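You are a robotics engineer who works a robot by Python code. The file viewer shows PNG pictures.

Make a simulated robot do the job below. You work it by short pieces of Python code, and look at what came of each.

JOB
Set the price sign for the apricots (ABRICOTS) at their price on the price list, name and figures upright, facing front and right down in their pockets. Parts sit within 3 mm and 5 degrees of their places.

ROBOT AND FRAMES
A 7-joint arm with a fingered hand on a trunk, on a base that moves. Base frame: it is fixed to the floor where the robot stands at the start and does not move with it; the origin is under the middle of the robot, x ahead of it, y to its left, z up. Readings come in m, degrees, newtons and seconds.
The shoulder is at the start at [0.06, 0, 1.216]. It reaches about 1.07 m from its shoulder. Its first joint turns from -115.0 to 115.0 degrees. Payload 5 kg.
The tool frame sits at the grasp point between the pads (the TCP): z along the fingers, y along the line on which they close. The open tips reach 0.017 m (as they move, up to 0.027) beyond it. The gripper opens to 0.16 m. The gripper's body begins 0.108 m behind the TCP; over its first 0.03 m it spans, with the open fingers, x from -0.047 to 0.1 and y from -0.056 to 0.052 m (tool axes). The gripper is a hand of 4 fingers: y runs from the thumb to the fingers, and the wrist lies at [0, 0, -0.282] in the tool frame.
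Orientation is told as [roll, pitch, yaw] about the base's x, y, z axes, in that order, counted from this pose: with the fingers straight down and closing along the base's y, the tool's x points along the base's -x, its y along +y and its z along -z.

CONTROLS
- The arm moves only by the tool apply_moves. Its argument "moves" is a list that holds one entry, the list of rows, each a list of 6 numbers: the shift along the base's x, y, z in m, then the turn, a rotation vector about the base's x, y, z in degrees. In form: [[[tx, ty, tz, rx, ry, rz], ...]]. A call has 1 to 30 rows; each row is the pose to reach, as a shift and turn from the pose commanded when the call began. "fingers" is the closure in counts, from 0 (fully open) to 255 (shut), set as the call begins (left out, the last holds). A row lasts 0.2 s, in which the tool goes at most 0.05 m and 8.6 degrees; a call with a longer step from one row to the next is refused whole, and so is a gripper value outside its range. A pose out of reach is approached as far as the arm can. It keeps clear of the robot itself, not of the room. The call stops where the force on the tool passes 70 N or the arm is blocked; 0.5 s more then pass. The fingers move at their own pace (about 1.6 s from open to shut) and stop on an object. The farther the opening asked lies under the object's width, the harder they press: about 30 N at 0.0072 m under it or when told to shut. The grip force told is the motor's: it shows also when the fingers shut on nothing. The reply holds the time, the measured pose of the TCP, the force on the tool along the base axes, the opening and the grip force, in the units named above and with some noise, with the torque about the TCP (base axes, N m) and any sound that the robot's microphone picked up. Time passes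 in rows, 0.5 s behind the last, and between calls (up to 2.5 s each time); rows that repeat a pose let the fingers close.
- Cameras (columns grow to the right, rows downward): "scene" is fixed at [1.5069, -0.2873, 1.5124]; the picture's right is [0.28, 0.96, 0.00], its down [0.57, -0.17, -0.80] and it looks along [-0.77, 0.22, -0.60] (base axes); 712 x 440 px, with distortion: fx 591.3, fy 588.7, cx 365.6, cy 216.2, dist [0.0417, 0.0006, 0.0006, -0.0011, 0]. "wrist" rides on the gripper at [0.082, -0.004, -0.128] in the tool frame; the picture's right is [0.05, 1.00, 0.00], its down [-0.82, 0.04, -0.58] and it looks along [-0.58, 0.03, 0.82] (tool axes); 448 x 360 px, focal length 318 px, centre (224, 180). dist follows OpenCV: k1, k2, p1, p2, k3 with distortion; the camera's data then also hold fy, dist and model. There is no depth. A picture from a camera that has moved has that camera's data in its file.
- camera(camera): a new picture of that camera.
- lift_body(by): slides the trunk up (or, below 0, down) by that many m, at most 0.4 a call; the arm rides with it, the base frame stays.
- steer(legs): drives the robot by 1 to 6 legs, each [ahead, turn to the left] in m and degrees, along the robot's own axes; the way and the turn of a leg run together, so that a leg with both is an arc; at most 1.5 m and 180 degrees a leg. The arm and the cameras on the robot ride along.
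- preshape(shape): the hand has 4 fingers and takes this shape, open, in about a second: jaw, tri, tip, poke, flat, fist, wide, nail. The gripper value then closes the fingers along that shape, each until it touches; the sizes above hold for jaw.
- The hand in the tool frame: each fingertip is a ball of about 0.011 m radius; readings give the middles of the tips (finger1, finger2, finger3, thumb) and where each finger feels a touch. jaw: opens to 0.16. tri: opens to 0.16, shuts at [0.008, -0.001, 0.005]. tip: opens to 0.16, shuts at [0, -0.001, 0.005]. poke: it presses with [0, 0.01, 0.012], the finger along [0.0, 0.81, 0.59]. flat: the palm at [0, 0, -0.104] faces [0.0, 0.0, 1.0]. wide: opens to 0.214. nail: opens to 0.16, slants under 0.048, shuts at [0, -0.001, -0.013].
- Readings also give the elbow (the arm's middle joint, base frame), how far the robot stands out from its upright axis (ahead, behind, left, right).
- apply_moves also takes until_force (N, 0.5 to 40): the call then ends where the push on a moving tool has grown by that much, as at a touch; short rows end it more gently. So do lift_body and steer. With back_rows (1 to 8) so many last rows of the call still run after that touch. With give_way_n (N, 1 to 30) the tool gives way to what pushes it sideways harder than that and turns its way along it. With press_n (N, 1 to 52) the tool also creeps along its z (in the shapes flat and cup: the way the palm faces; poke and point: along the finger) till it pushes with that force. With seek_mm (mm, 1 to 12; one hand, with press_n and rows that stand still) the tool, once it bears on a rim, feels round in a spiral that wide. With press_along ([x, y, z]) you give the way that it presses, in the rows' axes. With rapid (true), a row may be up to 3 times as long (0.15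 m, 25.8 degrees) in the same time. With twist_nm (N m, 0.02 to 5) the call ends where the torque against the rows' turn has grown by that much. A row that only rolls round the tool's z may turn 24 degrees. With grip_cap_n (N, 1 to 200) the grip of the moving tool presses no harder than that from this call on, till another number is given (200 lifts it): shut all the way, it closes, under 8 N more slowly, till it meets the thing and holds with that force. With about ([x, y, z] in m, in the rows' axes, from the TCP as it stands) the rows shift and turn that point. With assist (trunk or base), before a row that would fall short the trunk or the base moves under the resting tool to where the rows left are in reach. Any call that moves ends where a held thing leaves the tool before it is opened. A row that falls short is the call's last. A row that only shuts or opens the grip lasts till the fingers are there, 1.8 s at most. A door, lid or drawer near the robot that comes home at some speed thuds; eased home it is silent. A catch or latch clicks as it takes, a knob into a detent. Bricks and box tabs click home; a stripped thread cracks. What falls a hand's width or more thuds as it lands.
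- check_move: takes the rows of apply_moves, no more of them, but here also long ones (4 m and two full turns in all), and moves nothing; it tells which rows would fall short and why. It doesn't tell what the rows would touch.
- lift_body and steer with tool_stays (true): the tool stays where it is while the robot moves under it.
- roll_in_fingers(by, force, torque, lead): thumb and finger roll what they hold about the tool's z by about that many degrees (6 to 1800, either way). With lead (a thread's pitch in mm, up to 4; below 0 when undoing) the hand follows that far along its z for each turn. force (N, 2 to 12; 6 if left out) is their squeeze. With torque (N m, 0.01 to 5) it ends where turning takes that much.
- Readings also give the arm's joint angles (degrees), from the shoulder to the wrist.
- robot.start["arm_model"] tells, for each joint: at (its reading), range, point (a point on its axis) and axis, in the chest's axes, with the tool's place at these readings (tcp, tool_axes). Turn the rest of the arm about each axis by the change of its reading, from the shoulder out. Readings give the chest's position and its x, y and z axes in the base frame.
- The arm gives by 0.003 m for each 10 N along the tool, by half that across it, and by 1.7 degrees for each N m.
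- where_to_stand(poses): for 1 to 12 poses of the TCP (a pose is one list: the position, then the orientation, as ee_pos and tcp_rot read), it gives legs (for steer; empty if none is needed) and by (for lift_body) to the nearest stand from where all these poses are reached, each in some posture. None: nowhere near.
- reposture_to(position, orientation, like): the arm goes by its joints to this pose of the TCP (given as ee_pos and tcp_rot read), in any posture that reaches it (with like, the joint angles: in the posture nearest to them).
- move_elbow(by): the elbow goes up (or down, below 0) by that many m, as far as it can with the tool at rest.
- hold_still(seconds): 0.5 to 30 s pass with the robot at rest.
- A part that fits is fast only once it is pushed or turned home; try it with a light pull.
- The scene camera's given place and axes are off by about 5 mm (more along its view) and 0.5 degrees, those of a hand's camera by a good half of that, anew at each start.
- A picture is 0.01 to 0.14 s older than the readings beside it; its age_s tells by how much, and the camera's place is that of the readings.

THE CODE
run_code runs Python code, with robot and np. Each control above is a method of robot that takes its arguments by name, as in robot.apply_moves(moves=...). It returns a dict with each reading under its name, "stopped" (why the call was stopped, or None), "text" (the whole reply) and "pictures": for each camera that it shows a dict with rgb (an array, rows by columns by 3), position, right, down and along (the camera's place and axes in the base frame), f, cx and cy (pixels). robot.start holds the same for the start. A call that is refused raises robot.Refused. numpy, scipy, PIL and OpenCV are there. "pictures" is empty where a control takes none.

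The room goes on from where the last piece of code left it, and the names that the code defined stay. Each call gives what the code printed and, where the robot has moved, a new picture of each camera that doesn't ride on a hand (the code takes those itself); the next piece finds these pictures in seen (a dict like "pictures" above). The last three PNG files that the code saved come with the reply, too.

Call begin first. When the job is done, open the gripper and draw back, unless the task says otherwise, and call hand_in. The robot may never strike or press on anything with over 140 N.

Request:
begin()

```text
The code runs in /workdir/runs/start0.
clock: 0.0
ee_pos: [0.5098, -0.1927, 1.1268]
tcp_rot: [0.0, -0.1, 0.0]
force: [0.1, -0.4, 0.2]
ft_torque: [-0.01, 0.01, -0.01]
width: 0.16
gripper_force: 0.1
shape: jaw
fingertips: [[0.0295, 0.0902, 0.0075], [-0.0006, 0.0898, 0.0069], [-0.0293, 0.0904, 0.0074], [-0.0004, -0.0923, 0.0039]]
joint angles: [9.5, 14.7, -15.7, 107.3, -14.3, 68.8, -135.9]
elbow: [0.1896, -0.032, 1.581]
trunk travel left (down, up): [-0.825, 0.165]
robot x, y, heading: [0.0003, -0.001, -0.2]
stands out: [0.577, 0.302, 0.345, 0.345]
chest position: [-0.0003, 0.0005, 1.2169]
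chest axes: [[1.0, 0.0, 0.0], [0.0, 1.0, 0.0], [0.0, 0.0, 1.0]]
at 0 s; pictures: scene
```

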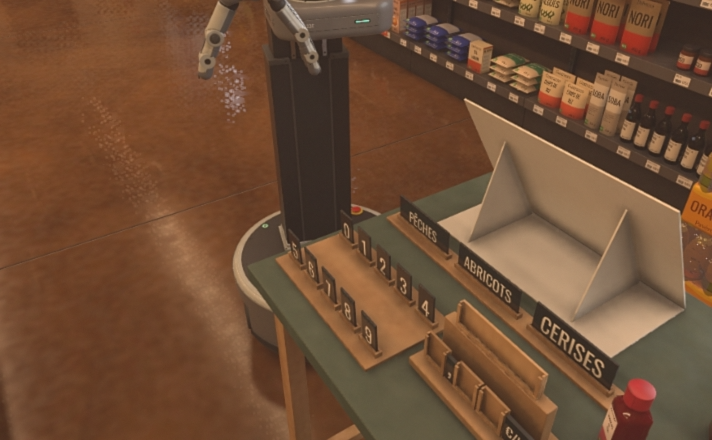

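```python
from PIL import Image
import cv2
print({k:(v if k not in('pictures','text') else None) for k,v in robot.start.items()})
for k,p in robot.start['pictures'].items():
    print(k,{a:b for a,b in p.items() if a!='rgb'})
r=robot.camera(camera='wrist')
p=r['pictures']['wrist']
print({a:b for a,b in p.items() if a!='rgb'})
Image.fromarray(p['rgb']).resize((896,720),Image.LANCZOS).save('w.png')
s=robot.start['pictures']['scene']['rgb']
Image.fromarray(s[170:440,230:680]).resize((1800,1080),Image.LANCZOS).save('s.png')
```

```text
{'stopped': None, 'text': None, 'clock': 0.0, 'ee_pos': [0.5098, -0.1927, 1.1268], 'tcp_rot': [0.0, -0.1, 0.0], 'force': [0.1, -0.4, 0.2], 'ft_torque': [-0.01, 0.01, -0.01], 'width': 0.16, 'gripper_force': 0.1, 'shape': 'jaw', 'fingertips': [[0.0295, 0.0902, 0.0075], [-0.0006, 0.0898, 0.0069], [-0.0293, 0.0904, 0.0074], [-0.0004, -0.0923, 0.0039]], 'joint angles': [9.5, 14.7, -15.7, 107.3, -14.3, 68.8, -135.9], 'elbow': [0.1896, -0.032, 1.581], 'trunk travel left (down, up)': [-0.825, 0.165], 'robot x, y, heading': [0.0003, -0.001, -0.2], 'stands out': [0.577, 0.302, 0.345, 0.345], 'chest position': [-0.0003, 0.0005, 1.2169], 'chest axes': [[1.0, 0.0, 0.0], [0.0, 1.0, 0.0], [0.0, 0.0, 1.0]], 'pictures': None, 'arm_model': {'at': [9.47, 14.7, -15.66, 107.32, -14.32, 68.81, -135.93], 'range': [[-112.0, 112.0], [-18.0, 155.0], [-147.0, 147.0], [2.0, 147.0], [-164.0, 164.0], [-164.0, 164.0], [-172.0, 172.0]], 'point': [[0.06, 0.0, -0.0999], [0.0599, 0.0, 0.0001], [0.089, -0.0049, 0.1123], [0.1913, -0.0327, 0.3646], [0.3067, -0.0881, 0.3327], [0.5099, -0.1918, 0.1934], [0.5099, -0.1918, 0.1234]], 'axis': [[0.0, 0.0, -1.0], [0.1645, 0.9864, 0.0], [0.2502, -0.0417, 0.9673], [0.4158, 0.9069, -0.0684], [0.7602, -0.3879, -0.5212], [0.6222, 0.6021, -0.5003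], [0.0, -0.0001, -1.0]], 'slides': [False, False, False, False, False, False, False], 'tcp': [0.5099, -0.1918, -0.0883], 'tool_axes': [[-1.0, 0.0002, 0.0], [0.0002, 1.0, -0.0001], [0.0, -0.0001, -1.0]]}}
scene {'position': array([ 1.5069, -0.2873,  1.5124]), 'right': array([0.2782, 0.9605, 0.    ]), 'down': array([ 0.5718, -0.1656, -0.8035]), 'along': array([-0.7718,  0.2235, -0.5953]), 'f': 591.3, 'cx': 365.6, 'cy': 216.2, 'fy': 588.7, 'dist': array([ 0.0417,  0.0006,  0.0006, -0.0011,  0.    ]), 'model': 'radial', 'age_s': 0.04}
wrist {'position': array([ 0.4274, -0.1974,  1.2541]), 'right': array([-0.05  ,  0.9988, -0.0012]), 'down': array([0.8167, 0.0417, 0.5756]), 'along': array([ 0.5749,  0.0278, -0.8178]), 'f': 317.5, 'cx': 224.0, 'cy': 180.0, 'age_s': 0.028}
{'position': array([ 0.4274, -0.1974,  1.2541]), 'right': array([-0.05  ,  0.9988, -0.0012]), 'down': array([0.8167, 0.0417, 0.5756]), 'along': array([ 0.5749,  0.0278, -0.8178]), 'f': 317.5, 'cx': 224.0, 'cy': 180.0, 'age_s': 0.028}
at 0 s; pictures: w.png, s.png
```

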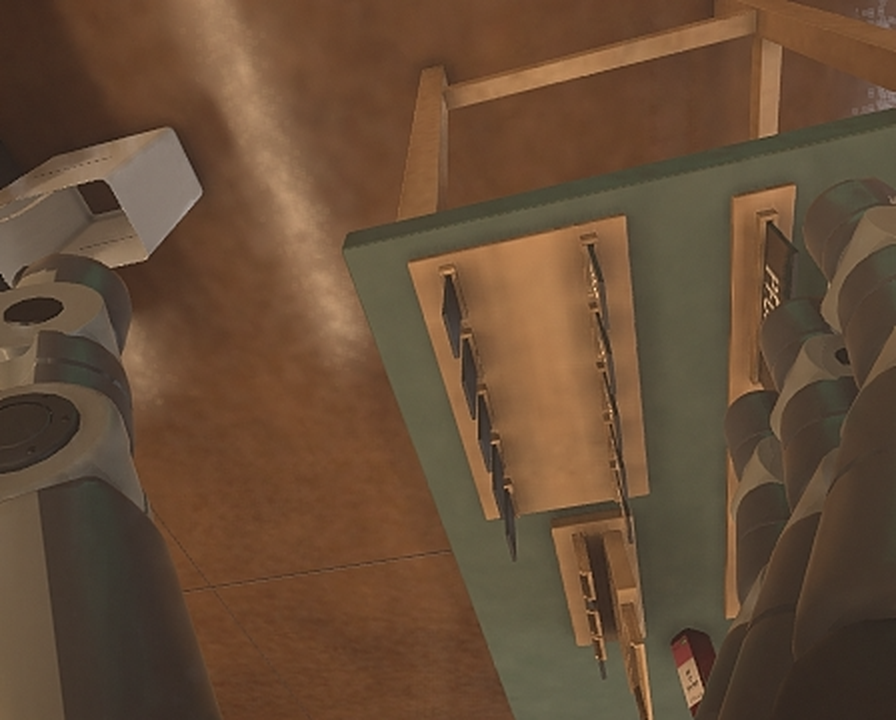

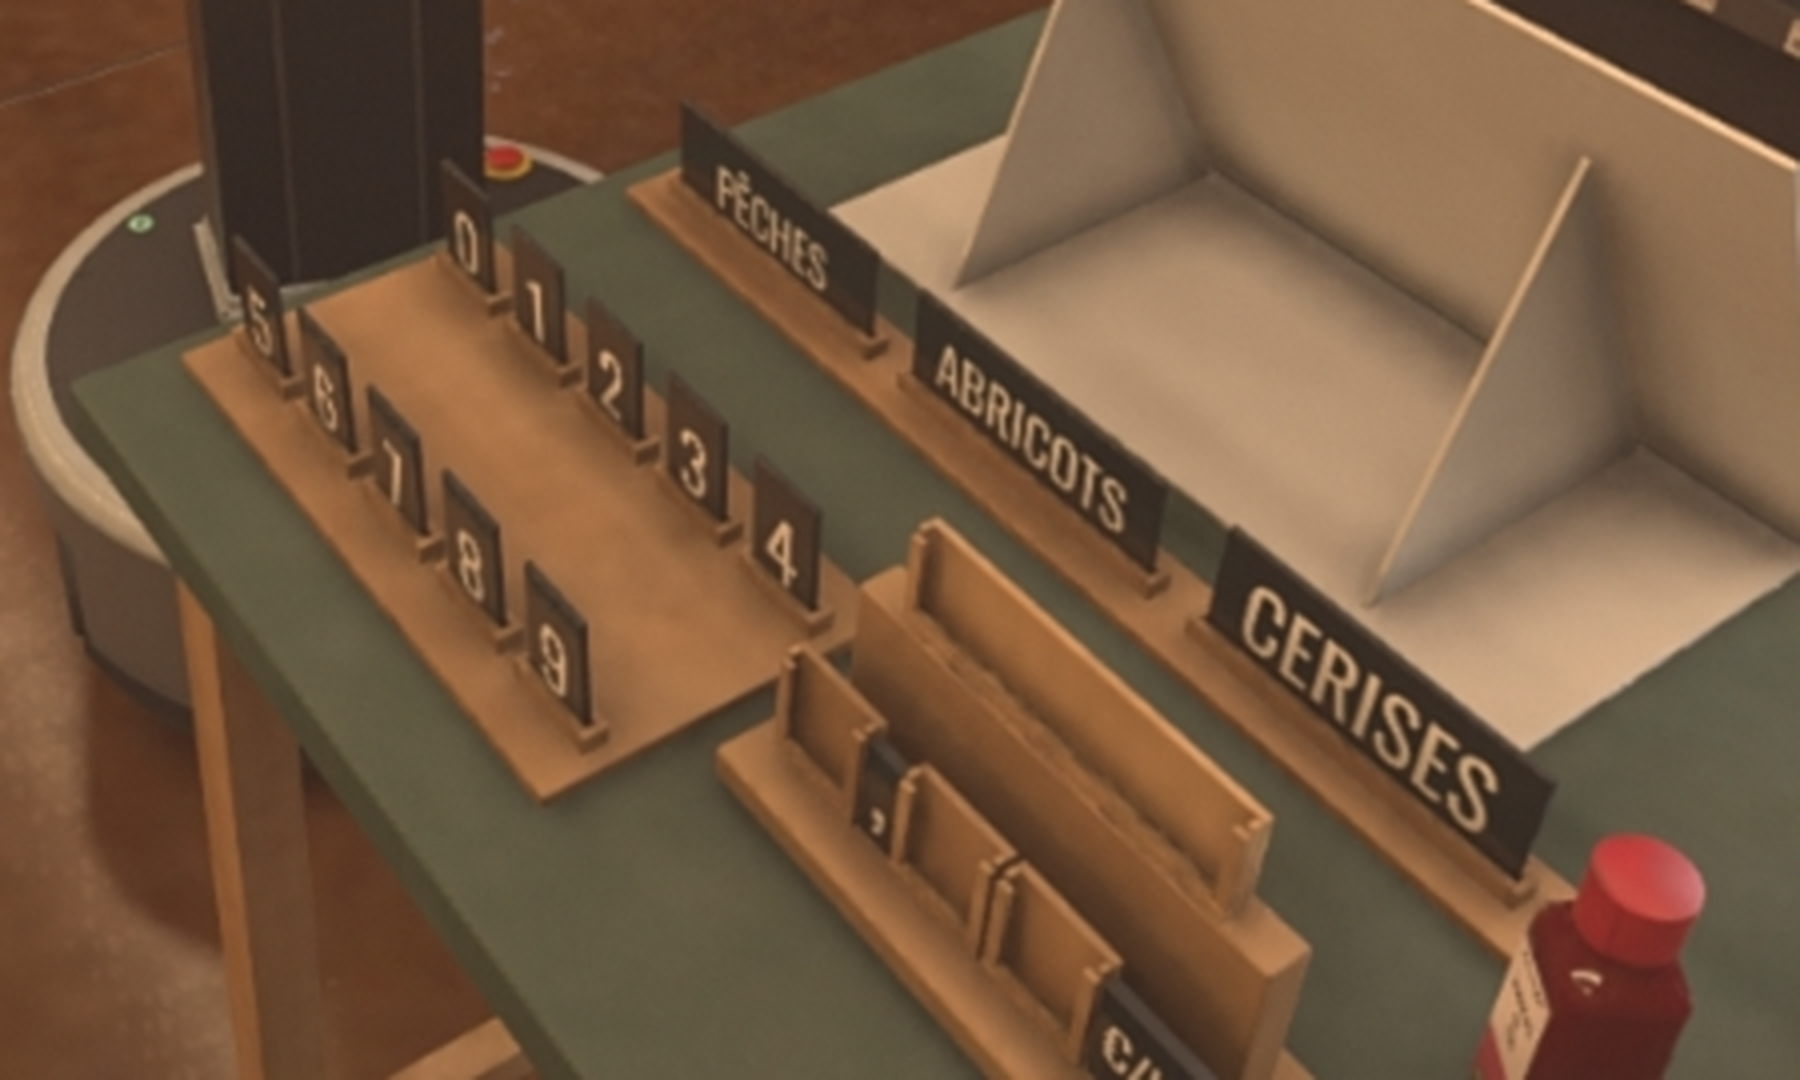

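```python
from scipy.spatial.transform import Rotation as Rot
np.set_printoptions(precision=4,suppress=True,linewidth=150)
def ray(p,u,v):
    fy=p.get('fy',p['f'])
    if 'dist' in p:
        K=np.array([[p['f'],0,p['cx']],[0,fy,p['cy']],[0,0,1]])
        x,y=cv2.undistortPoints(np.array([[[u,v]]],float),K,np.array(p['dist'],float))[0,0]
    else:
        x,y=(u-p['cx'])/p['f'],(v-p['cy'])/fy
    d=x*np.array(p['right'])+y*np.array(p['down'])+np.array(p['along'])
    return np.array(p['position']),d/np.linalg.norm(d)
def proj(p,X):
    X=np.atleast_2d(np.array(X,float))-p['position']
    c=np.stack([X@p['right'],X@p['down'],X@p['along']],1)
    fy=p.get('fy',p['f'])
    K=np.array([[p['f'],0,p['cx']],[0,fy,p['cy']],[0,0,1]])
    o,_=cv2.projectPoints(c,np.zeros(3),np.zeros(3),K,np.array(p.get('dist',np.zeros(5)),float))
    return o[:,0]
def tri(obs):
    A=np.zeros((3,3));b=np.zeros(3)
    rs=[ray(*o) for o in obs]
    for o,d in rs:
        M=np.eye(3)-np.outer(d,d);A+=M;b+=M@o
    X=np.linalg.solve(A,b)
    return X,[round(float(np.linalg.norm(np.cross(X-o,d))),4) for o,d in rs]
def onz(p,u,v,z):
    o,d=ray(p,u,v);return o+d*(z-o[2])/d[2]
S0=robot.start['pictures']['scene'];W0=p
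def sc(u,v): return (230+(u+.5)/4-.5,170+(v+.5)/4-.5)
print('table corner',tri([(S0,*sc(72,385)),(W0,345/2,236/2)]))
print('rack c1',tri([(S0,*sc(183,352)),(W0,409/2,262/2)]))
print('rack c2',tri([(S0,*sc(543,795)),(W0,487/2,519/2)]))
print('name rack c',tri([(S0,*sc(630,188)),(W0,733/2,198/2)]))
print('sign c',tri([(S0,*sc(718,750)),(W0,553/2,522/2)]))
```

```text
table corner (array([ 0.6441, -0.2685,  0.7785]), [0.0017, 0.0017])
rack c1 (array([ 0.6559, -0.2164,  0.7959]), [0.0012, 0.0012])
rack c2 (array([ 0.9519, -0.1285,  0.7992]), [0.0016, 0.0016])
name rack c (array([0.5909, 0.0237, 0.7954]), [0.0001, 0.0001])
sign c (array([ 0.9513, -0.0585,  0.8008]), [0.0013, 0.0013])
at 0 s; pictures: none, as the robot has not moved
```

```python
for n,uv in dict(b1=(440,221),b2=(613,358),b3=(686,309),bottle=(620,440),tri1=(470,241),tri1b=(533,213),tri2=(573,320),tri2b=(639,281)).items():
    print(n,onz(S0,*uv,0.79))
R0=np.diag([-1.,1,-1])
def Rt(rpy): return Rot.from_euler('xyz',rpy,degrees=True).as_matrix()@R0
def rpy_of(R): return Rot.from_matrix(R@R0.T).as_euler('xyz',degrees=True)
state={'pos':np.array(robot.start['ee_pos']),'R':Rt(robot.start['tcp_rot'])}
def show(r):
    print({k:r.get(k) for k in ['clock','stopped','ee_pos','tcp_rot','force','ft_torque','width','gripper_force','joint angles']})
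print(robot.check_move(moves=[[[0,0,0.05,0,0,0],[0.1,0.55,0.1,0,0,-73]]])['text'])
print(robot.check_move(moves=[[[0,0,0.05,0,0,0],[0.1,0.55,0.1,0,0,0]]])['text'])
print(robot.check_move(moves=[[[0,0,0.05,0,0,0],[0.3,0.0,0.0,0,0,106]]])['text'])
```

```text
b1 [0.6281 0.1244 0.79  ]
b2 [1.0296 0.2474 0.79  ]
b3 [0.9715 0.4271 0.79  ]
bottle [1.1532 0.1716 0.79  ]
tri1 [0.7046 0.1559 0.79  ]
tri1b [0.6556 0.3187 0.79  ]
tri2 [0.943  0.2325 0.79  ]
tri2b [0.8914 0.3961 0.79  ]
every row is in reach
fingertips at the last pose, as now bent (base frame): [[0.687, 0.413, 1.221], [0.696, 0.385, 1.221], [0.705, 0.356, 1.221], [0.522, 0.331, 1.224]]
every row is in reach
fingertips at the last pose, as now bent (base frame): [[0.58, 0.448, 1.221], [0.61, 0.448, 1.221], [0.64, 0.448, 1.221], [0.61, 0.266, 1.224]]
would fall short: row 2 (row 2: joint 7 at its end (1 is at the shoulder); short by 0.132 m and 46.0 degrees; the last pose is in reach with the trunk moved by 0.1 m; with assist the robot looks for a place from which the rows are in reach)
fingertips at the last pose, as now bent (base frame): [[0.732, -0.245, 1.121], [0.723, -0.217, 1.121], [0.715, -0.188, 1.121], [0.898, -0.166, 1.124]]
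at 0 s; pictures: scene
```

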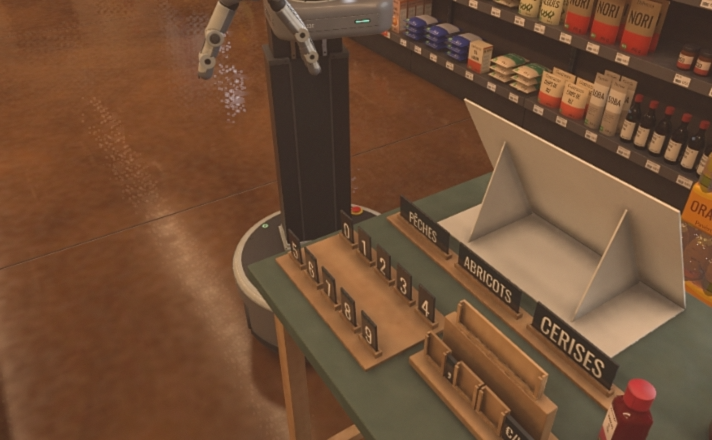

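```python
last={'r':robot.start}
def upd(r):
    last['r']=r; return r
def cur():
    r=last['r']; return np.array(r['ee_pos']),Rt(r['tcp_rot'])
def rows_to(pos,R,step=0.035,astep=6.0,frm=None):
    p0,Rc=frm if frm is not None else cur()
    d=np.array(pos)-p0
    rv=Rot.from_matrix(R@Rc.T).as_rotvec(degrees=True)
    n=int(max(1,np.ceil(np.linalg.norm(d)/step),np.ceil(np.linalg.norm(rv)/astep)))
    return [list(map(float,np.r_[d*(i/n),rv*(i/n)])) for i in range(1,n+1)]
def goto(pos,R=None,step=0.035,astep=6.0,check=True,**kw):
    if R is None: R=cur()[1]
    elif np.ndim(R)==1: R=Rt(R)
    for it in range(4):
        rows=rows_to(pos,R,step,astep)
        more=len(rows)>30
        rows=rows[:30]
        if check:
            t=robot.check_move(moves=[rows])['text']
            if 'every row is in reach' not in t:
                print('NOT MOVED:',t);return None
        r=upd(robot.apply_moves(moves=[rows],**kw))
        if r['stopped']: print('STOPPED',r['stopped']);break
        if not more:break
    return r
pics={}
def snap(name,cam='wrist',scale=2,flip=False,save=True):
    r=upd(robot.camera(camera=cam));p=r['pictures'][cam];pics[name]=p
    p['ee']=np.array(r['ee_pos']);p['R']=Rt(r['tcp_rot'])
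    if save:
        im=Image.fromarray(p['rgb']);im=im.resize((im.width*scale,im.height*scale),Image.LANCZOS)
        if flip: im=im.rotate(180)
        im.save(name+'.png')
    return p
r=goto([0.5,-0.1,1.25],[0,0,0]);show(r)
r=goto([0.52,0.35,1.25],[0,0,20]);show(r)
print(robot.camera(camera='wrist')['text'])
snap('a1',flip=True);
```

```text
{'clock': 1.5, 'stopped': None, 'ee_pos': [0.5011, -0.0965, 1.252], 'tcp_rot': [-0.1, -0.1, 0.0], 'force': [0.5, 0.4, 0.5], 'ft_torque': [-0.02, 0.03, 0.0], 'width': 0.16, 'gripper_force': 0.0, 'joint angles': [1.7, 3.2, -11.1, 102.1, -25.6, 88.9, -129.0]}
{'clock': 4.6, 'stopped': None, 'ee_pos': [0.5182, 0.3477, 1.247], 'tcp_rot': [0.3, 0.5, 20.0], 'force': [-1.1, -0.1, -0.1], 'ft_torque': [0.01, -0.03, -0.02], 'width': 0.16, 'gripper_force': 0.1, 'joint angles': [-28.1, 22.7, 12.6, 77.7, -33.8, 96.4, -98.7]}
taken
Traceback (most recent call last):
  File "code4", line 40, in <module>
    snap('a1',flip=True);
    ~~~~^^^^^^^^^^^^^^^^
  File "code4", line 31, in snap
    p['ee']=np.array(r['ee_pos']);p['R']=Rt(r['tcp_rot'])
                     ~^^^^^^^^^^
KeyError: 'ee_pos'
at 5 s; pictures: scene
```

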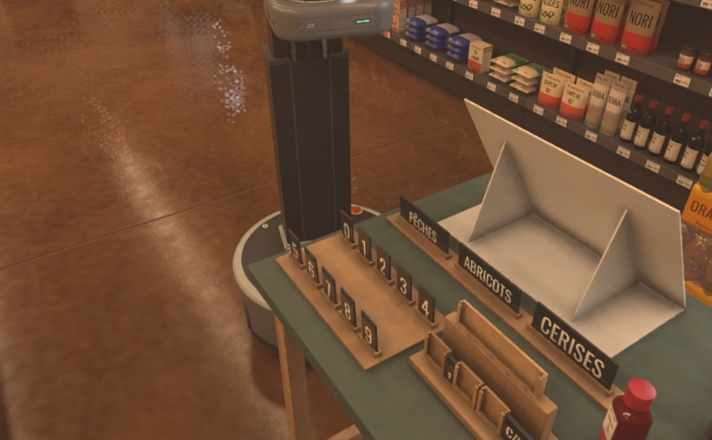

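```python
def snap(name,cam='wrist',scale=2,flip=False,save=True,settle=True):
    if settle: upd(robot.hold_still(seconds=0.5))
    r=robot.camera(camera=cam);p=r['pictures'][cam];pics[name]=p
    p['ee'],p['R']=cur()
    if save:
        im=Image.fromarray(p['rgb']);im=im.resize((im.width*scale,im.height*scale),Image.LANCZOS)
        if flip: im=im.rotate(180)
        im.save(name+'.png')
    return p
snap('a1',flip=True);show(last['r'])
```

```text
{'clock': 5.1, 'stopped': None, 'ee_pos': [0.5181, 0.3472, 1.2472], 'tcp_rot': [0.3, 0.3, 20.0], 'force': [-0.5, -0.1, 0.5], 'ft_torque': [0.02, 0.0, 0.01], 'width': 0.16, 'gripper_force': 0.1, 'joint angles': [-27.9, 22.5, 12.6, 78.0, -33.5, 96.0, -98.7]}
at 5 s; pictures: scene, a1.png
```

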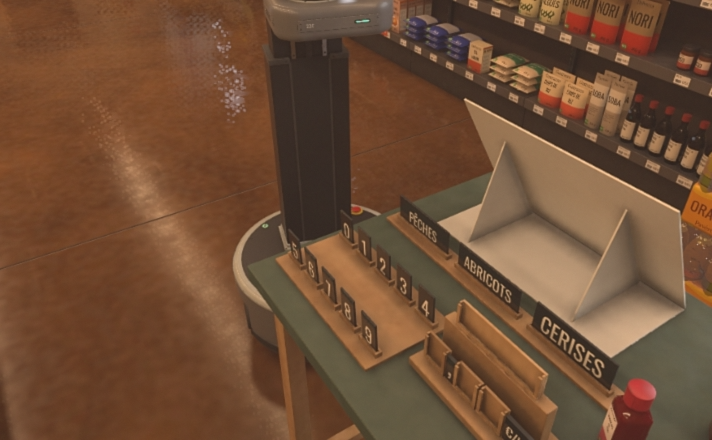

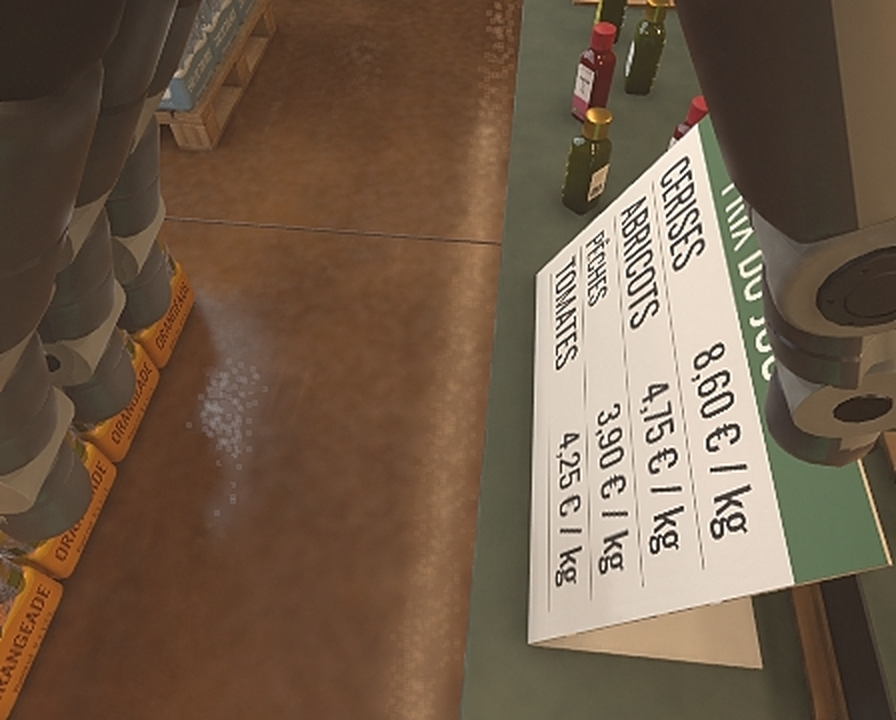

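```python
r=goto([0.58,0.50,1.25],[0,0,-15]);show(r)
p=snap('a2',save=False)
Image.fromarray(p['rgb']).resize((1344,1080),Image.LANCZOS).rotate(-90,expand=True).save('a2.png')
```

```text
{'clock': 7.0, 'stopped': None, 'ee_pos': [0.5769, 0.4961, 1.2516], 'tcp_rot': [0.0, -0.2, -13.8], 'force': [0.1, 0.2, 0.1], 'ft_torque': [0.05, -0.01, 0.01], 'width': 0.16, 'gripper_force': 0.1, 'joint angles': [-44.1, 58.9, -1.2, 14.2, -50.2, 136.1, -83.6]}
at 7 s; pictures: scene, a2.png
```

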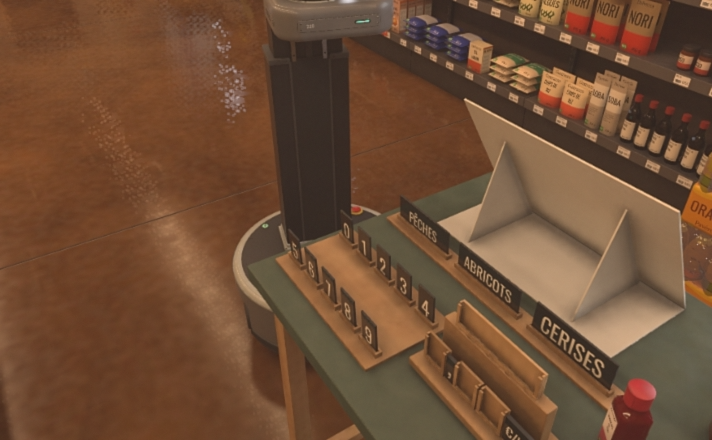

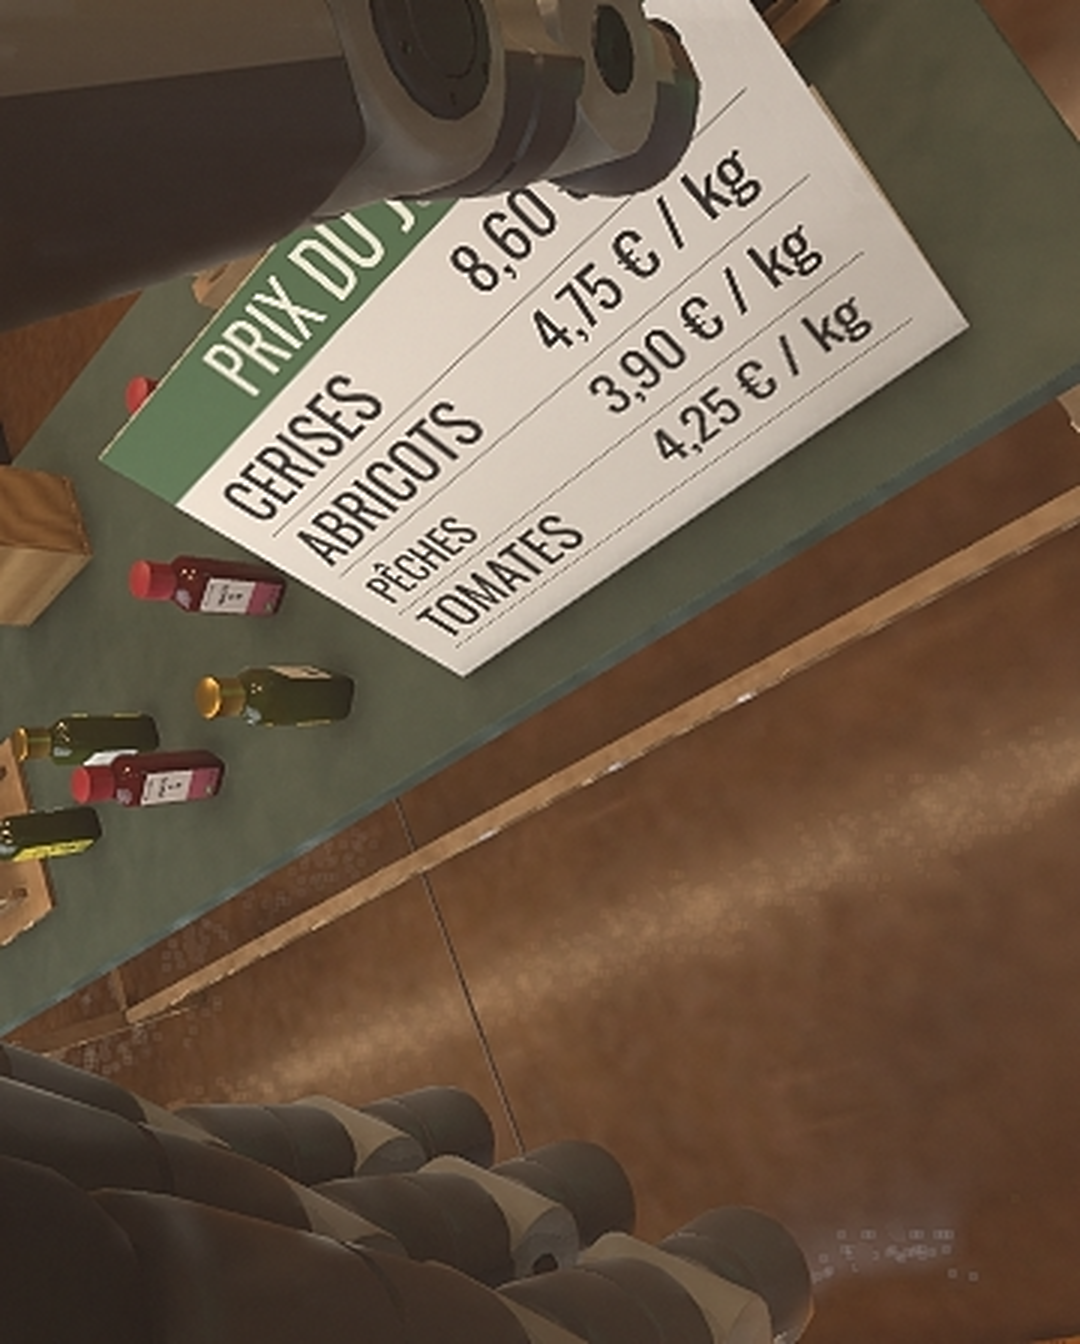

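```python
r=goto([0.48,0.1,1.25],[0,0,0]);show(r)
r=goto([0.45,-0.30,1.25],[0,0,-30]);show(r)
snap('a3',flip=True)
r=goto([0.45,-0.35,1.25],[0,-20,-25]);show(r)
snap('a4',flip=True)
r=goto([0.3,-0.40,1.25],[0,0,-65]);show(r)
snap('a5',flip=True);
```

```text
{'clock': 10.7, 'stopped': None, 'ee_pos': [0.4821, 0.0993, 1.2519], 'tcp_rot': [0.0, -0.2, -0.3], 'force': [-0.1, -0.7, -0.1], 'ft_torque': [-0.01, 0.01, 0.0], 'width': 0.16, 'gripper_force': 0.0, 'joint angles': [-12.3, 0.5, 0.9, 105.1, -25.9, 88.2, -102.3]}
{'clock': 13.6, 'stopped': None, 'ee_pos': [0.4493, -0.3013, 1.2465], 'tcp_rot': [0.0, 0.4, -29.8], 'force': [0.2, -0.1, 0.5], 'ft_torque': [-0.02, -0.02, 0.02], 'width': 0.16, 'gripper_force': 0.0, 'joint angles': [16.3, 10.4, -24.6, 95.0, -22.3, 90.4, -128.5]}
{'clock': 15.5, 'stopped': None, 'ee_pos': [0.4498, -0.3496, 1.2506], 'tcp_rot': [0.1, -20.0, -25.2], 'force': [-0.5, 1.0, -0.4], 'ft_torque': [-0.05, 0.01, 0.02], 'width': 0.16, 'gripper_force': 0.0, 'joint angles': [19.6, 1.0, -26.3, 107.2, -7.8, 62.5, -131.7]}
{'clock': 18.0, 'stopped': None, 'ee_pos': [0.3003, -0.4012, 1.2494], 'tcp_rot': [0.0, 0.1, -64.7], 'force': [0.4, 0.7, 0.4], 'ft_torque': [-0.01, 0.07, 0.0], 'width': 0.16, 'gripper_force': 0.1, 'joint angles': [27.4, 6.8, -34.5, 99.4, -22.4, 89.5, -114.4]}
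at 18 s; pictures: scene, a3.png, a4.png, a5.png
```

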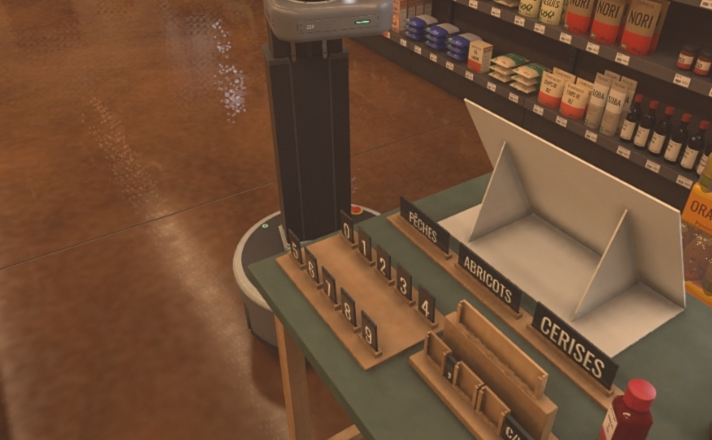

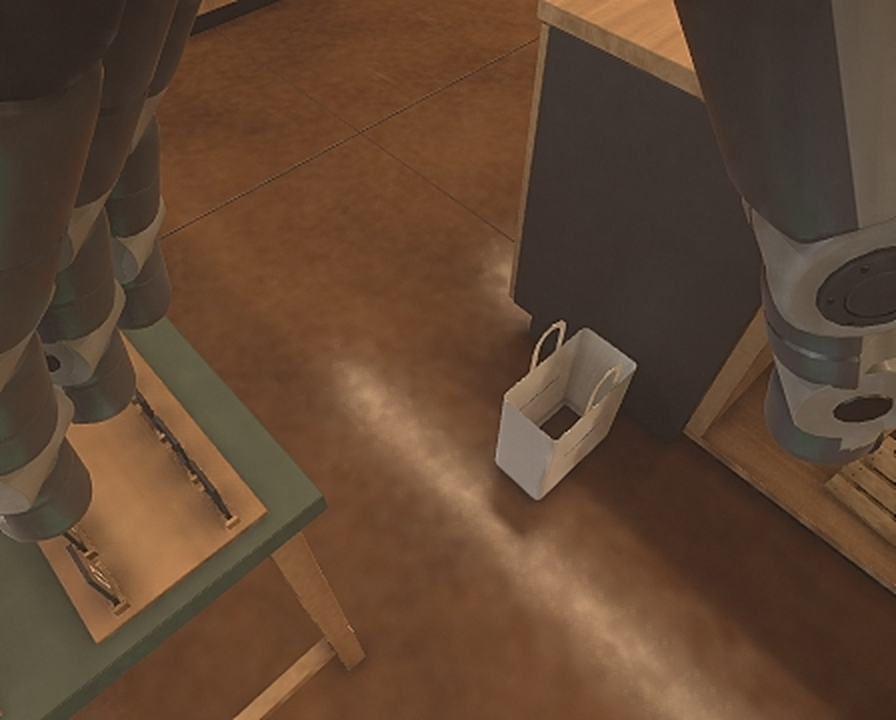

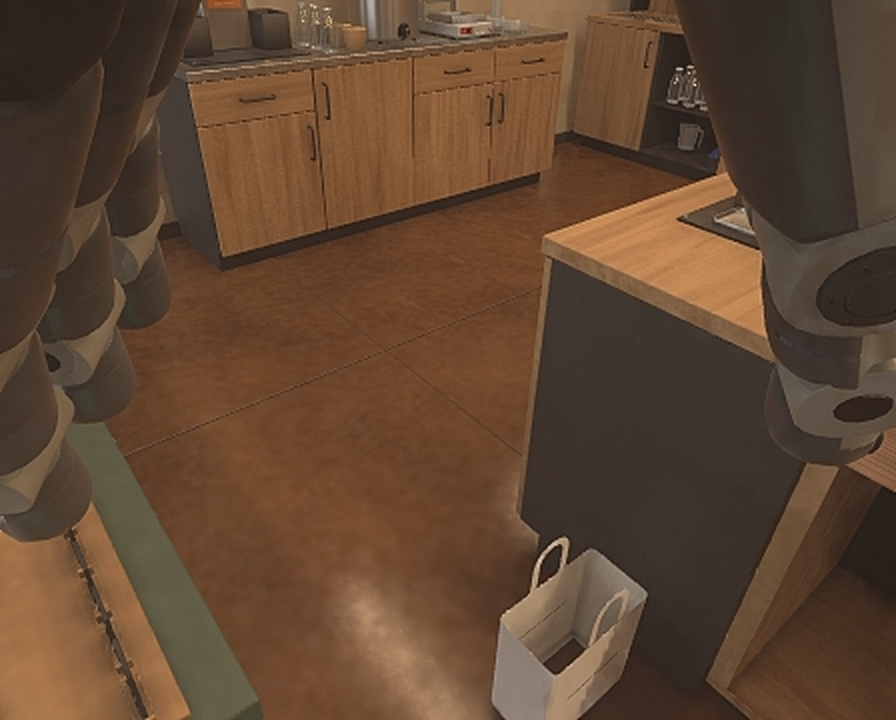

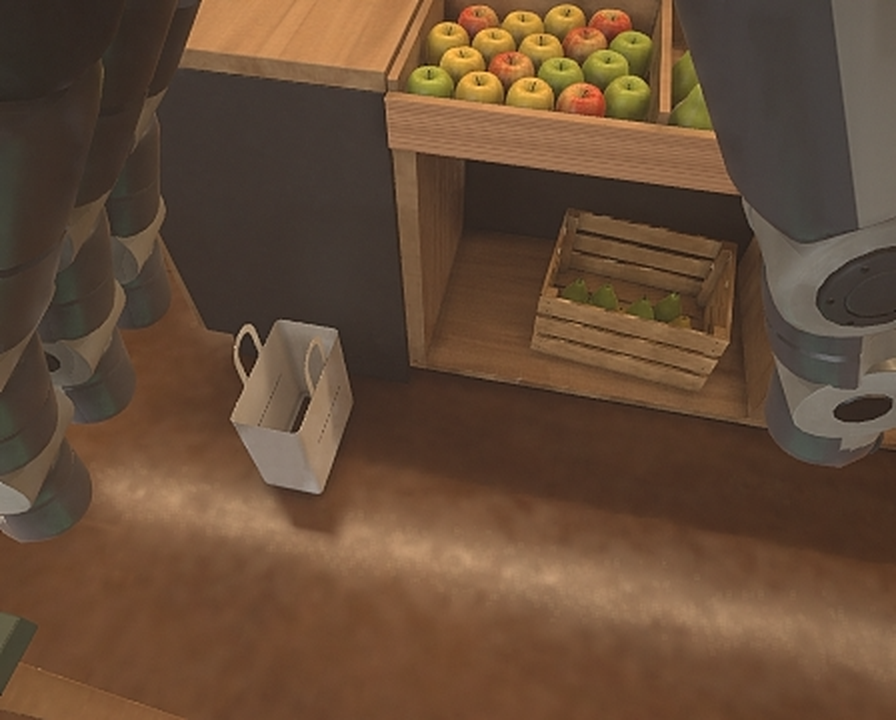

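```python
def fl(u,v,s=2): return (447-((u+.5)/s-.5),359-((v+.5)/s-.5))
C=np.array([0.644,-0.268,0]);TH=np.radians(16.5)
U=np.array([np.cos(TH),np.sin(TH),0]);V=np.array([-np.sin(TH),np.cos(TH),0]);Z=np.array([0,0,1.])
def uvz(X): X=np.array(X)-C;return np.array([X@U,X@V,X[2]])
def B(u,v,z): return C+u*U+v*V+z*Z
for n,pn,uv in [('bag1','a3',(497,458)),('bag2','a3',(537,501)),('bag1','a5',(265,483)),('bag2','a5',(320,494)),('counter','a5',(408,381)),('counter','a5',(205,330)),('counter','a5',(770,440)),('leg','a3',(352,670))]:
    X=onz(pics[pn],*fl(*uv),0);print(n,X,uvz(X))
X=tri([(pics['a3'],*fl(505,392)),(pics['a5'],*fl(232,420))]);print(X,uvz(X[0]))
X=tri([(pics['a3'],*fl(352,670)),(W0,432/2,68/2)]);print('legfoot',X,uvz(X[0]))
for uv in [(447,97),(755,22),(720,10)]:
    print(ray(W0,uv[0]/2,uv[1]/2))
print('robot',uvz([0,0,0]))
```

```text
bag1 [ 0.9287 -0.6809  0.    ] [ 0.1557 -0.4768  0.    ]
bag2 [ 0.7929 -0.7093  0.    ] [ 0.0175 -0.4654  0.    ]
bag1 [ 0.9216 -0.6668  0.    ] [ 0.1529 -0.4612  0.    ]
bag2 [ 0.7933 -0.705   0.    ] [ 0.019  -0.4614  0.    ]
counter [ 0.7714 -1.0691  0.    ] [-0.1054 -0.8043  0.    ]
counter [ 1.3434 -0.9492  0.    ] [ 0.4771 -0.8518  0.    ]
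counter [-0.0893 -1.3392  0.    ] [-1.0074 -0.8188  0.    ]
leg [ 0.6563 -0.1998  0.    ] [0.0312 0.0619 0.    ]
(array([ 0.9418, -0.6843,  0.264 ]), [0.0057, 0.0057]) [ 0.1673 -0.4837  0.264 ]
legfoot (array([ 0.612 , -0.2118,  0.2371]), [0.004, 0.004]) [-0.0147  0.063   0.2371]
(array([ 0.4274, -0.1974,  1.2541]), array([ 0.2187,  0.0083, -0.9758]))
(array([ 0.4274, -0.1974,  1.2541]), array([ 0.0942,  0.3966, -0.9132]))
(array([ 0.4274, -0.1974,  1.2541]), array([ 0.0847,  0.3548, -0.9311]))
robot [-0.5414  0.4399  0.    ]
at 18 s; pictures: none, as the robot has not moved
```

```python
for n,uv,z in [('p1L',(785,735),0.805),('p1R',(845,805),0.805),('p2L',(897,860),0.805),('p2R',(975,945),0.805),('p3L',(1000,965),0.805),('p3R',(1075,1055),0.805),('5',(280,385),0.797),('7',(425,545),0.797),('4',(815,615),0.797),('abrL',(912,380),0.797),('abrR',(1152,580),0.797)]:
    print(n,uvz(onz(S0,*sc(*uv),z)))
r=goto([0.45,-0.1,1.25],[0,0,0]);show(r)
r=goto([0.42,-0.05,1.15],[0,20,16.5]);show(r)
snap('a6',flip=True);
```

```text
p1L [0.3649 0.1385 0.805 ]
p1R [0.4032 0.1371 0.805 ]
p2L [0.4326 0.1375 0.805 ]
p2R [0.475  0.1374 0.805 ]
p3L [0.4858 0.1393 0.805 ]
p3R [0.5254 0.1371 0.805 ]
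5 [0.0726 0.0737 0.797 ]
7 [0.1964 0.0778 0.797 ]
4 [0.3164 0.1915 0.797 ]
abrL [0.2253 0.3185 0.797 ]
abrR [0.3757 0.321  0.797 ]
{'clock': 21.1, 'stopped': None, 'ee_pos': [0.4496, -0.0997, 1.2502], 'tcp_rot': [-0.2, 0.2, 0.0], 'force': [1.3, -0.2, -0.7], 'ft_torque': [0.02, 0.0, 0.04], 'width': 0.16, 'gripper_force': 0.1, 'joint angles': [2.9, -3.9, -10.5, 109.9, -26.8, 88.1, -129.0]}
{'clock': 22.5, 'stopped': None, 'ee_pos': [0.4198, -0.0489, 1.1492], 'tcp_rot': [0.1, 19.8, 16.4], 'force': [0.1, 0.2, 0.6], 'ft_torque': [0.01, 0.0, -0.01], 'width': 0.16, 'gripper_force': 0.0, 'joint angles': [-2.1, 8.8, -5.4, 113.4, -32.9, 91.3, -134.6]}
at 23 s; pictures: scene, a6.png
```

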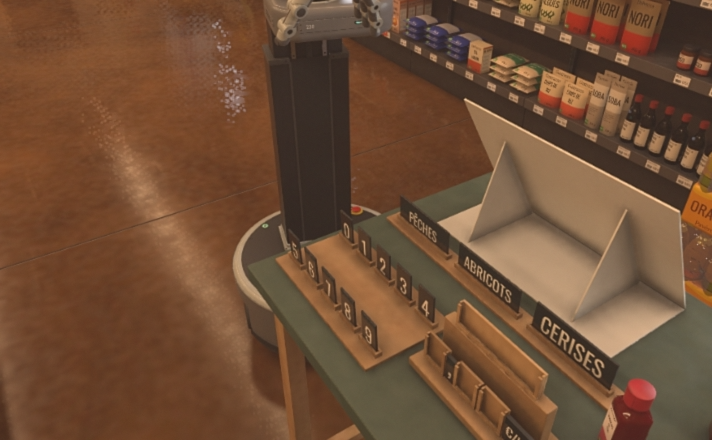

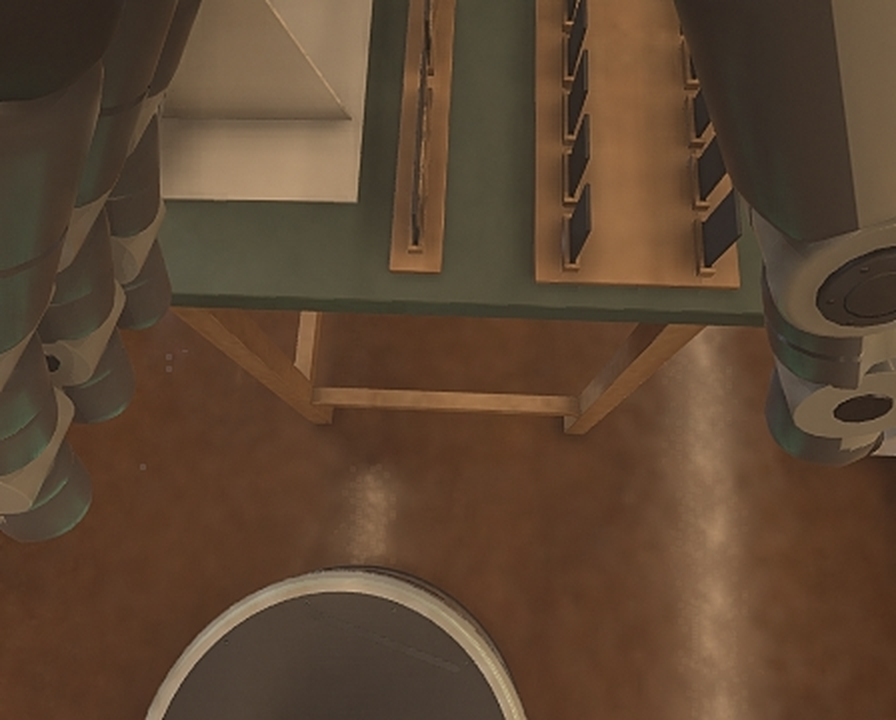

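```python
p=pics['a6']
for uv,z in [((578,433),0),((322,423),0),((450,412),0.15),((350,567),0.3),((350,567),0.25)]:
    print(uvz(onz(p,*fl(*uv),z)))
r=goto([0.42,-0.05,1.2],[0,20,0]);
r=upd(robot.steer(legs=[[0,-73.3],[0.28,0],[0,90]]));print(r['text'])
print(uvz([*r['robot x, y, heading'][:2],0]))
snap('a7',flip=True);
```

```text
[0.0302 0.035  0.    ]
[0.0286 0.5627 0.    ]
[0.034  0.2954 0.15  ]
[-0.2366  0.4314  0.3   ]
[-0.2391  0.4395  0.25  ]
clock: 32.9
ee_pos: [0.4882, -0.212, 1.1997]
tcp_rot: [-0.1, 20.2, 14.2]
force: [-0.8, 0.0, 0.5]
ft_torque: [0.0, 0.01, 0.01]
width: 0.16
gripper_force: 0.2
shape: jaw
fingertips: [[0.0296, 0.0901, 0.0051], [0.0001, 0.0904, 0.0058], [-0.0302, 0.0898, 0.0063], [-0.0004, -0.0923, 0.0039]]
joint angles: [-0.6, 6.9, -7.3, 108.1, -33.5, 102.7, -128.7]
elbow: [0.2108, -0.2315, 1.5935]
trunk travel left (down, up): [-0.823, 0.167]
robot x, y, heading: [0.0706, -0.2631, 13.8]
stands out: [0.585, 0.302, 0.345, 0.345]
chest position: [0.0692, -0.2632, 1.2131]
chest axes: [[0.9707, 0.2401, -0.0001], [-0.2401, 0.9707, 0.0001], [0.0001, 0.0, 1.0]]
[-0.5484  0.1676  0.    ]
at 33 s; pictures: scene, a7.png
```

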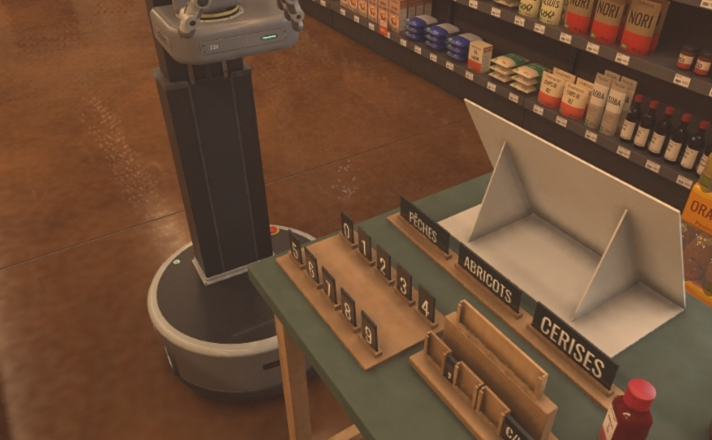

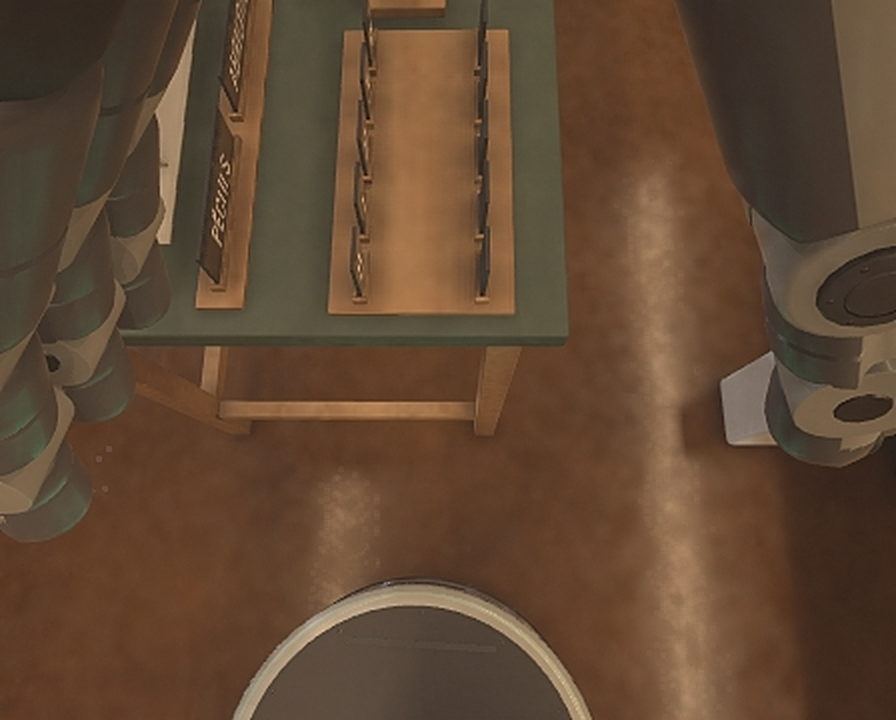

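```python
r=upd(robot.steer(legs=[[0,2.5],[0.19,0]]));print(r['stopped'],r['robot x, y, heading'],uvz([*r['robot x, y, heading'][:2],0]))
u=uvz([*r['robot x, y, heading'][:2],0])[0]
r=upd(robot.steer(legs=[[float(-0.308-u),0]]));print(r['stopped'],r['robot x, y, heading'],uvz([*r['robot x, y, heading'][:2],0]))
show(r)
snap('a8',flip=True)
for P in [B(0.505,0.137,0.86),B(0.505,0.137,0.93),B(0.46,0.18,0.97),B(0.07,0.075,0.85)]:
    print(robot.check_move(moves=[rows_to(P,Rt([0,0,16.5]),1,100)])['text'])
```

```text
None [0.2489, -0.2075, 16.1] [-0.3616  0.1702  0.    ]
None [0.2986, -0.196, 16.3] [-0.3107  0.1671  0.    ]
{'clock': 36.4, 'stopped': None, 'ee_pos': [0.7144, -0.1273, 1.2001], 'tcp_rot': [0.0, 20.1, 16.5], 'force': [0.4, 0.0, 0.4], 'ft_torque': [0.01, -0.1, 0.0], 'width': 0.16, 'gripper_force': 0.1, 'joint angles': [-0.6, 6.9, -7.3, 108.1, -33.6, 102.7, -128.7]}
every row is in reach
fingertips at the last pose, as now bent (base frame): [[1.035, 0.085, 0.854], [1.064, 0.093, 0.854], [1.093, 0.102, 0.854], [1.116, -0.081, 0.856]]
every row is in reach
fingertips at the last pose, as now bent (base frame): [[1.035, 0.085, 0.924], [1.064, 0.093, 0.924], [1.093, 0.102, 0.924], [1.116, -0.081, 0.926]]
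every row is in reach
fingertips at the last pose, as now bent (base frame): [[0.98, 0.113, 0.964], [1.009, 0.122, 0.964], [1.037, 0.13, 0.964], [1.06, -0.053, 0.966]]
every row is in reach
fingertips at the last pose, as now bent (base frame): [[0.636, -0.098, 0.844], [0.665, -0.09, 0.844], [0.693, -0.081, 0.844], [0.716, -0.264, 0.846]]
at 37 s; pictures: scene, a8.png
```

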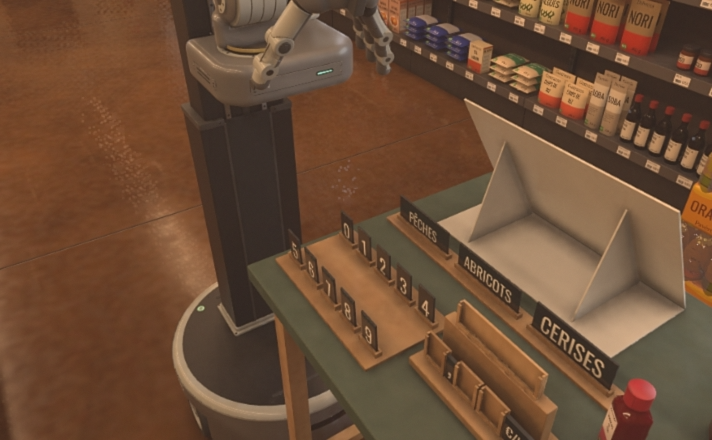

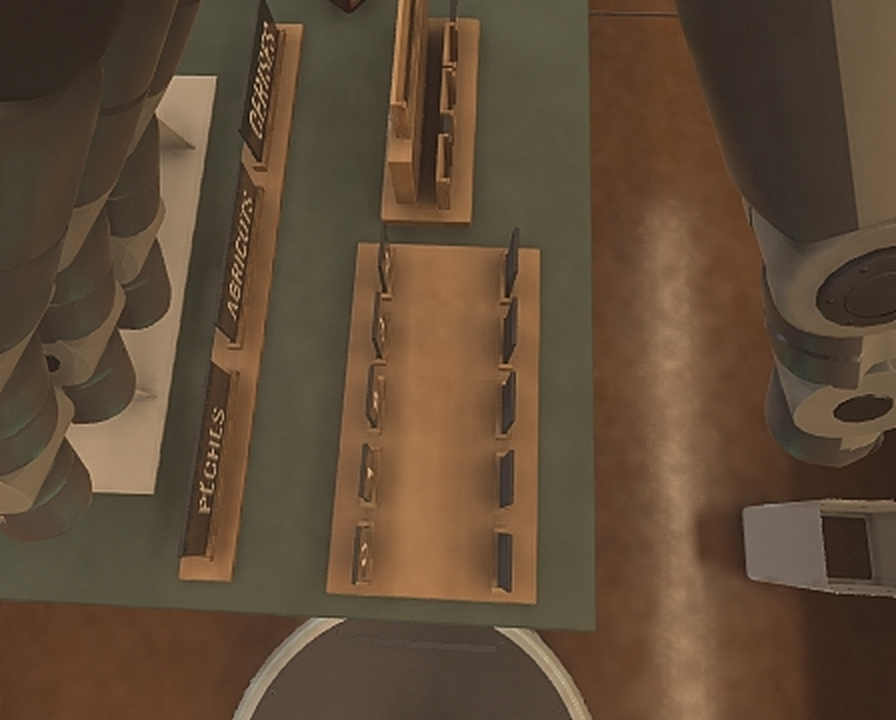

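```python
CAMP=np.array([0.082,-0.004,-0.128])
p=pics['a8'];Rc_tool=p['R'].T@np.stack([p['right'],p['down'],p['along']],1);print(Rc_tool,p['R'].T@(p['position']-p['ee']))
def lookpose(T,rpy,d):
    R=Rt(rpy);al=R@Rc_tool[:,2]
    return np.array(T)-d*al-R@CAMP,R
T=B(0.46,0.15,0.85)
for i,(rpy,d) in enumerate([([0,10,14.5],0.26),([25,0,14.5],0.27),([15,0,45],0.27)]):
    P,R=lookpose(T,rpy,d);print(uvz(P))
    r=goto(P,R)
    if r: show(r);snap('b%d'%i,flip=True,scale=3)
```

```text
[[ 0.0507 -0.816  -0.5758]
 [ 0.9987  0.0412  0.0295]
 [-0.0004 -0.5765  0.8171]] [ 0.08   -0.0042 -0.1274]
[0.4079 0.1482 0.9449]
{'clock': 40.0, 'stopped': None, 'ee_pos': [0.9926, -0.0115, 0.9468], 'tcp_rot': [0.1, 10.2, 14.6], 'force': [0.2, -0.4, 0.5], 'ft_torque': [0.01, 0.04, -0.01], 'width': 0.16, 'gripper_force': 0.1, 'joint angles': [-0.3, 57.5, -3.3, 63.2, -20.7, 82.5, -115.0]}
[0.3851 0.1099 0.9323]
{'clock': 41.9, 'stopped': None, 'ee_pos': [0.9851, -0.0524, 0.9305], 'tcp_rot': [25.0, -0.3, 14.5], 'force': [0.1, 0.8, 0.1], 'ft_torque': [-0.03, -0.02, -0.01], 'width': 0.16, 'gripper_force': 0.0, 'joint angles': [21.7, 53.5, 10.2, 78.2, 1.6, 65.9, -133.5]}
[0.4087 0.0905 0.9384]
{'clock': 44.1, 'stopped': None, 'ee_pos': [1.0069, -0.0639, 0.9384], 'tcp_rot': [14.9, 0.3, 45.0], 'force': [-0.5, 0.2, 1.4], 'ft_torque': [-0.03, -0.02, 0.0], 'width': 0.16, 'gripper_force': 0.1, 'joint angles': [15.8, 58.6, 9.3, 63.4, -19.2, 80.5, -153.6]}
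at 45 s; pictures: scene, b0.png, b1.png, b2.png
```

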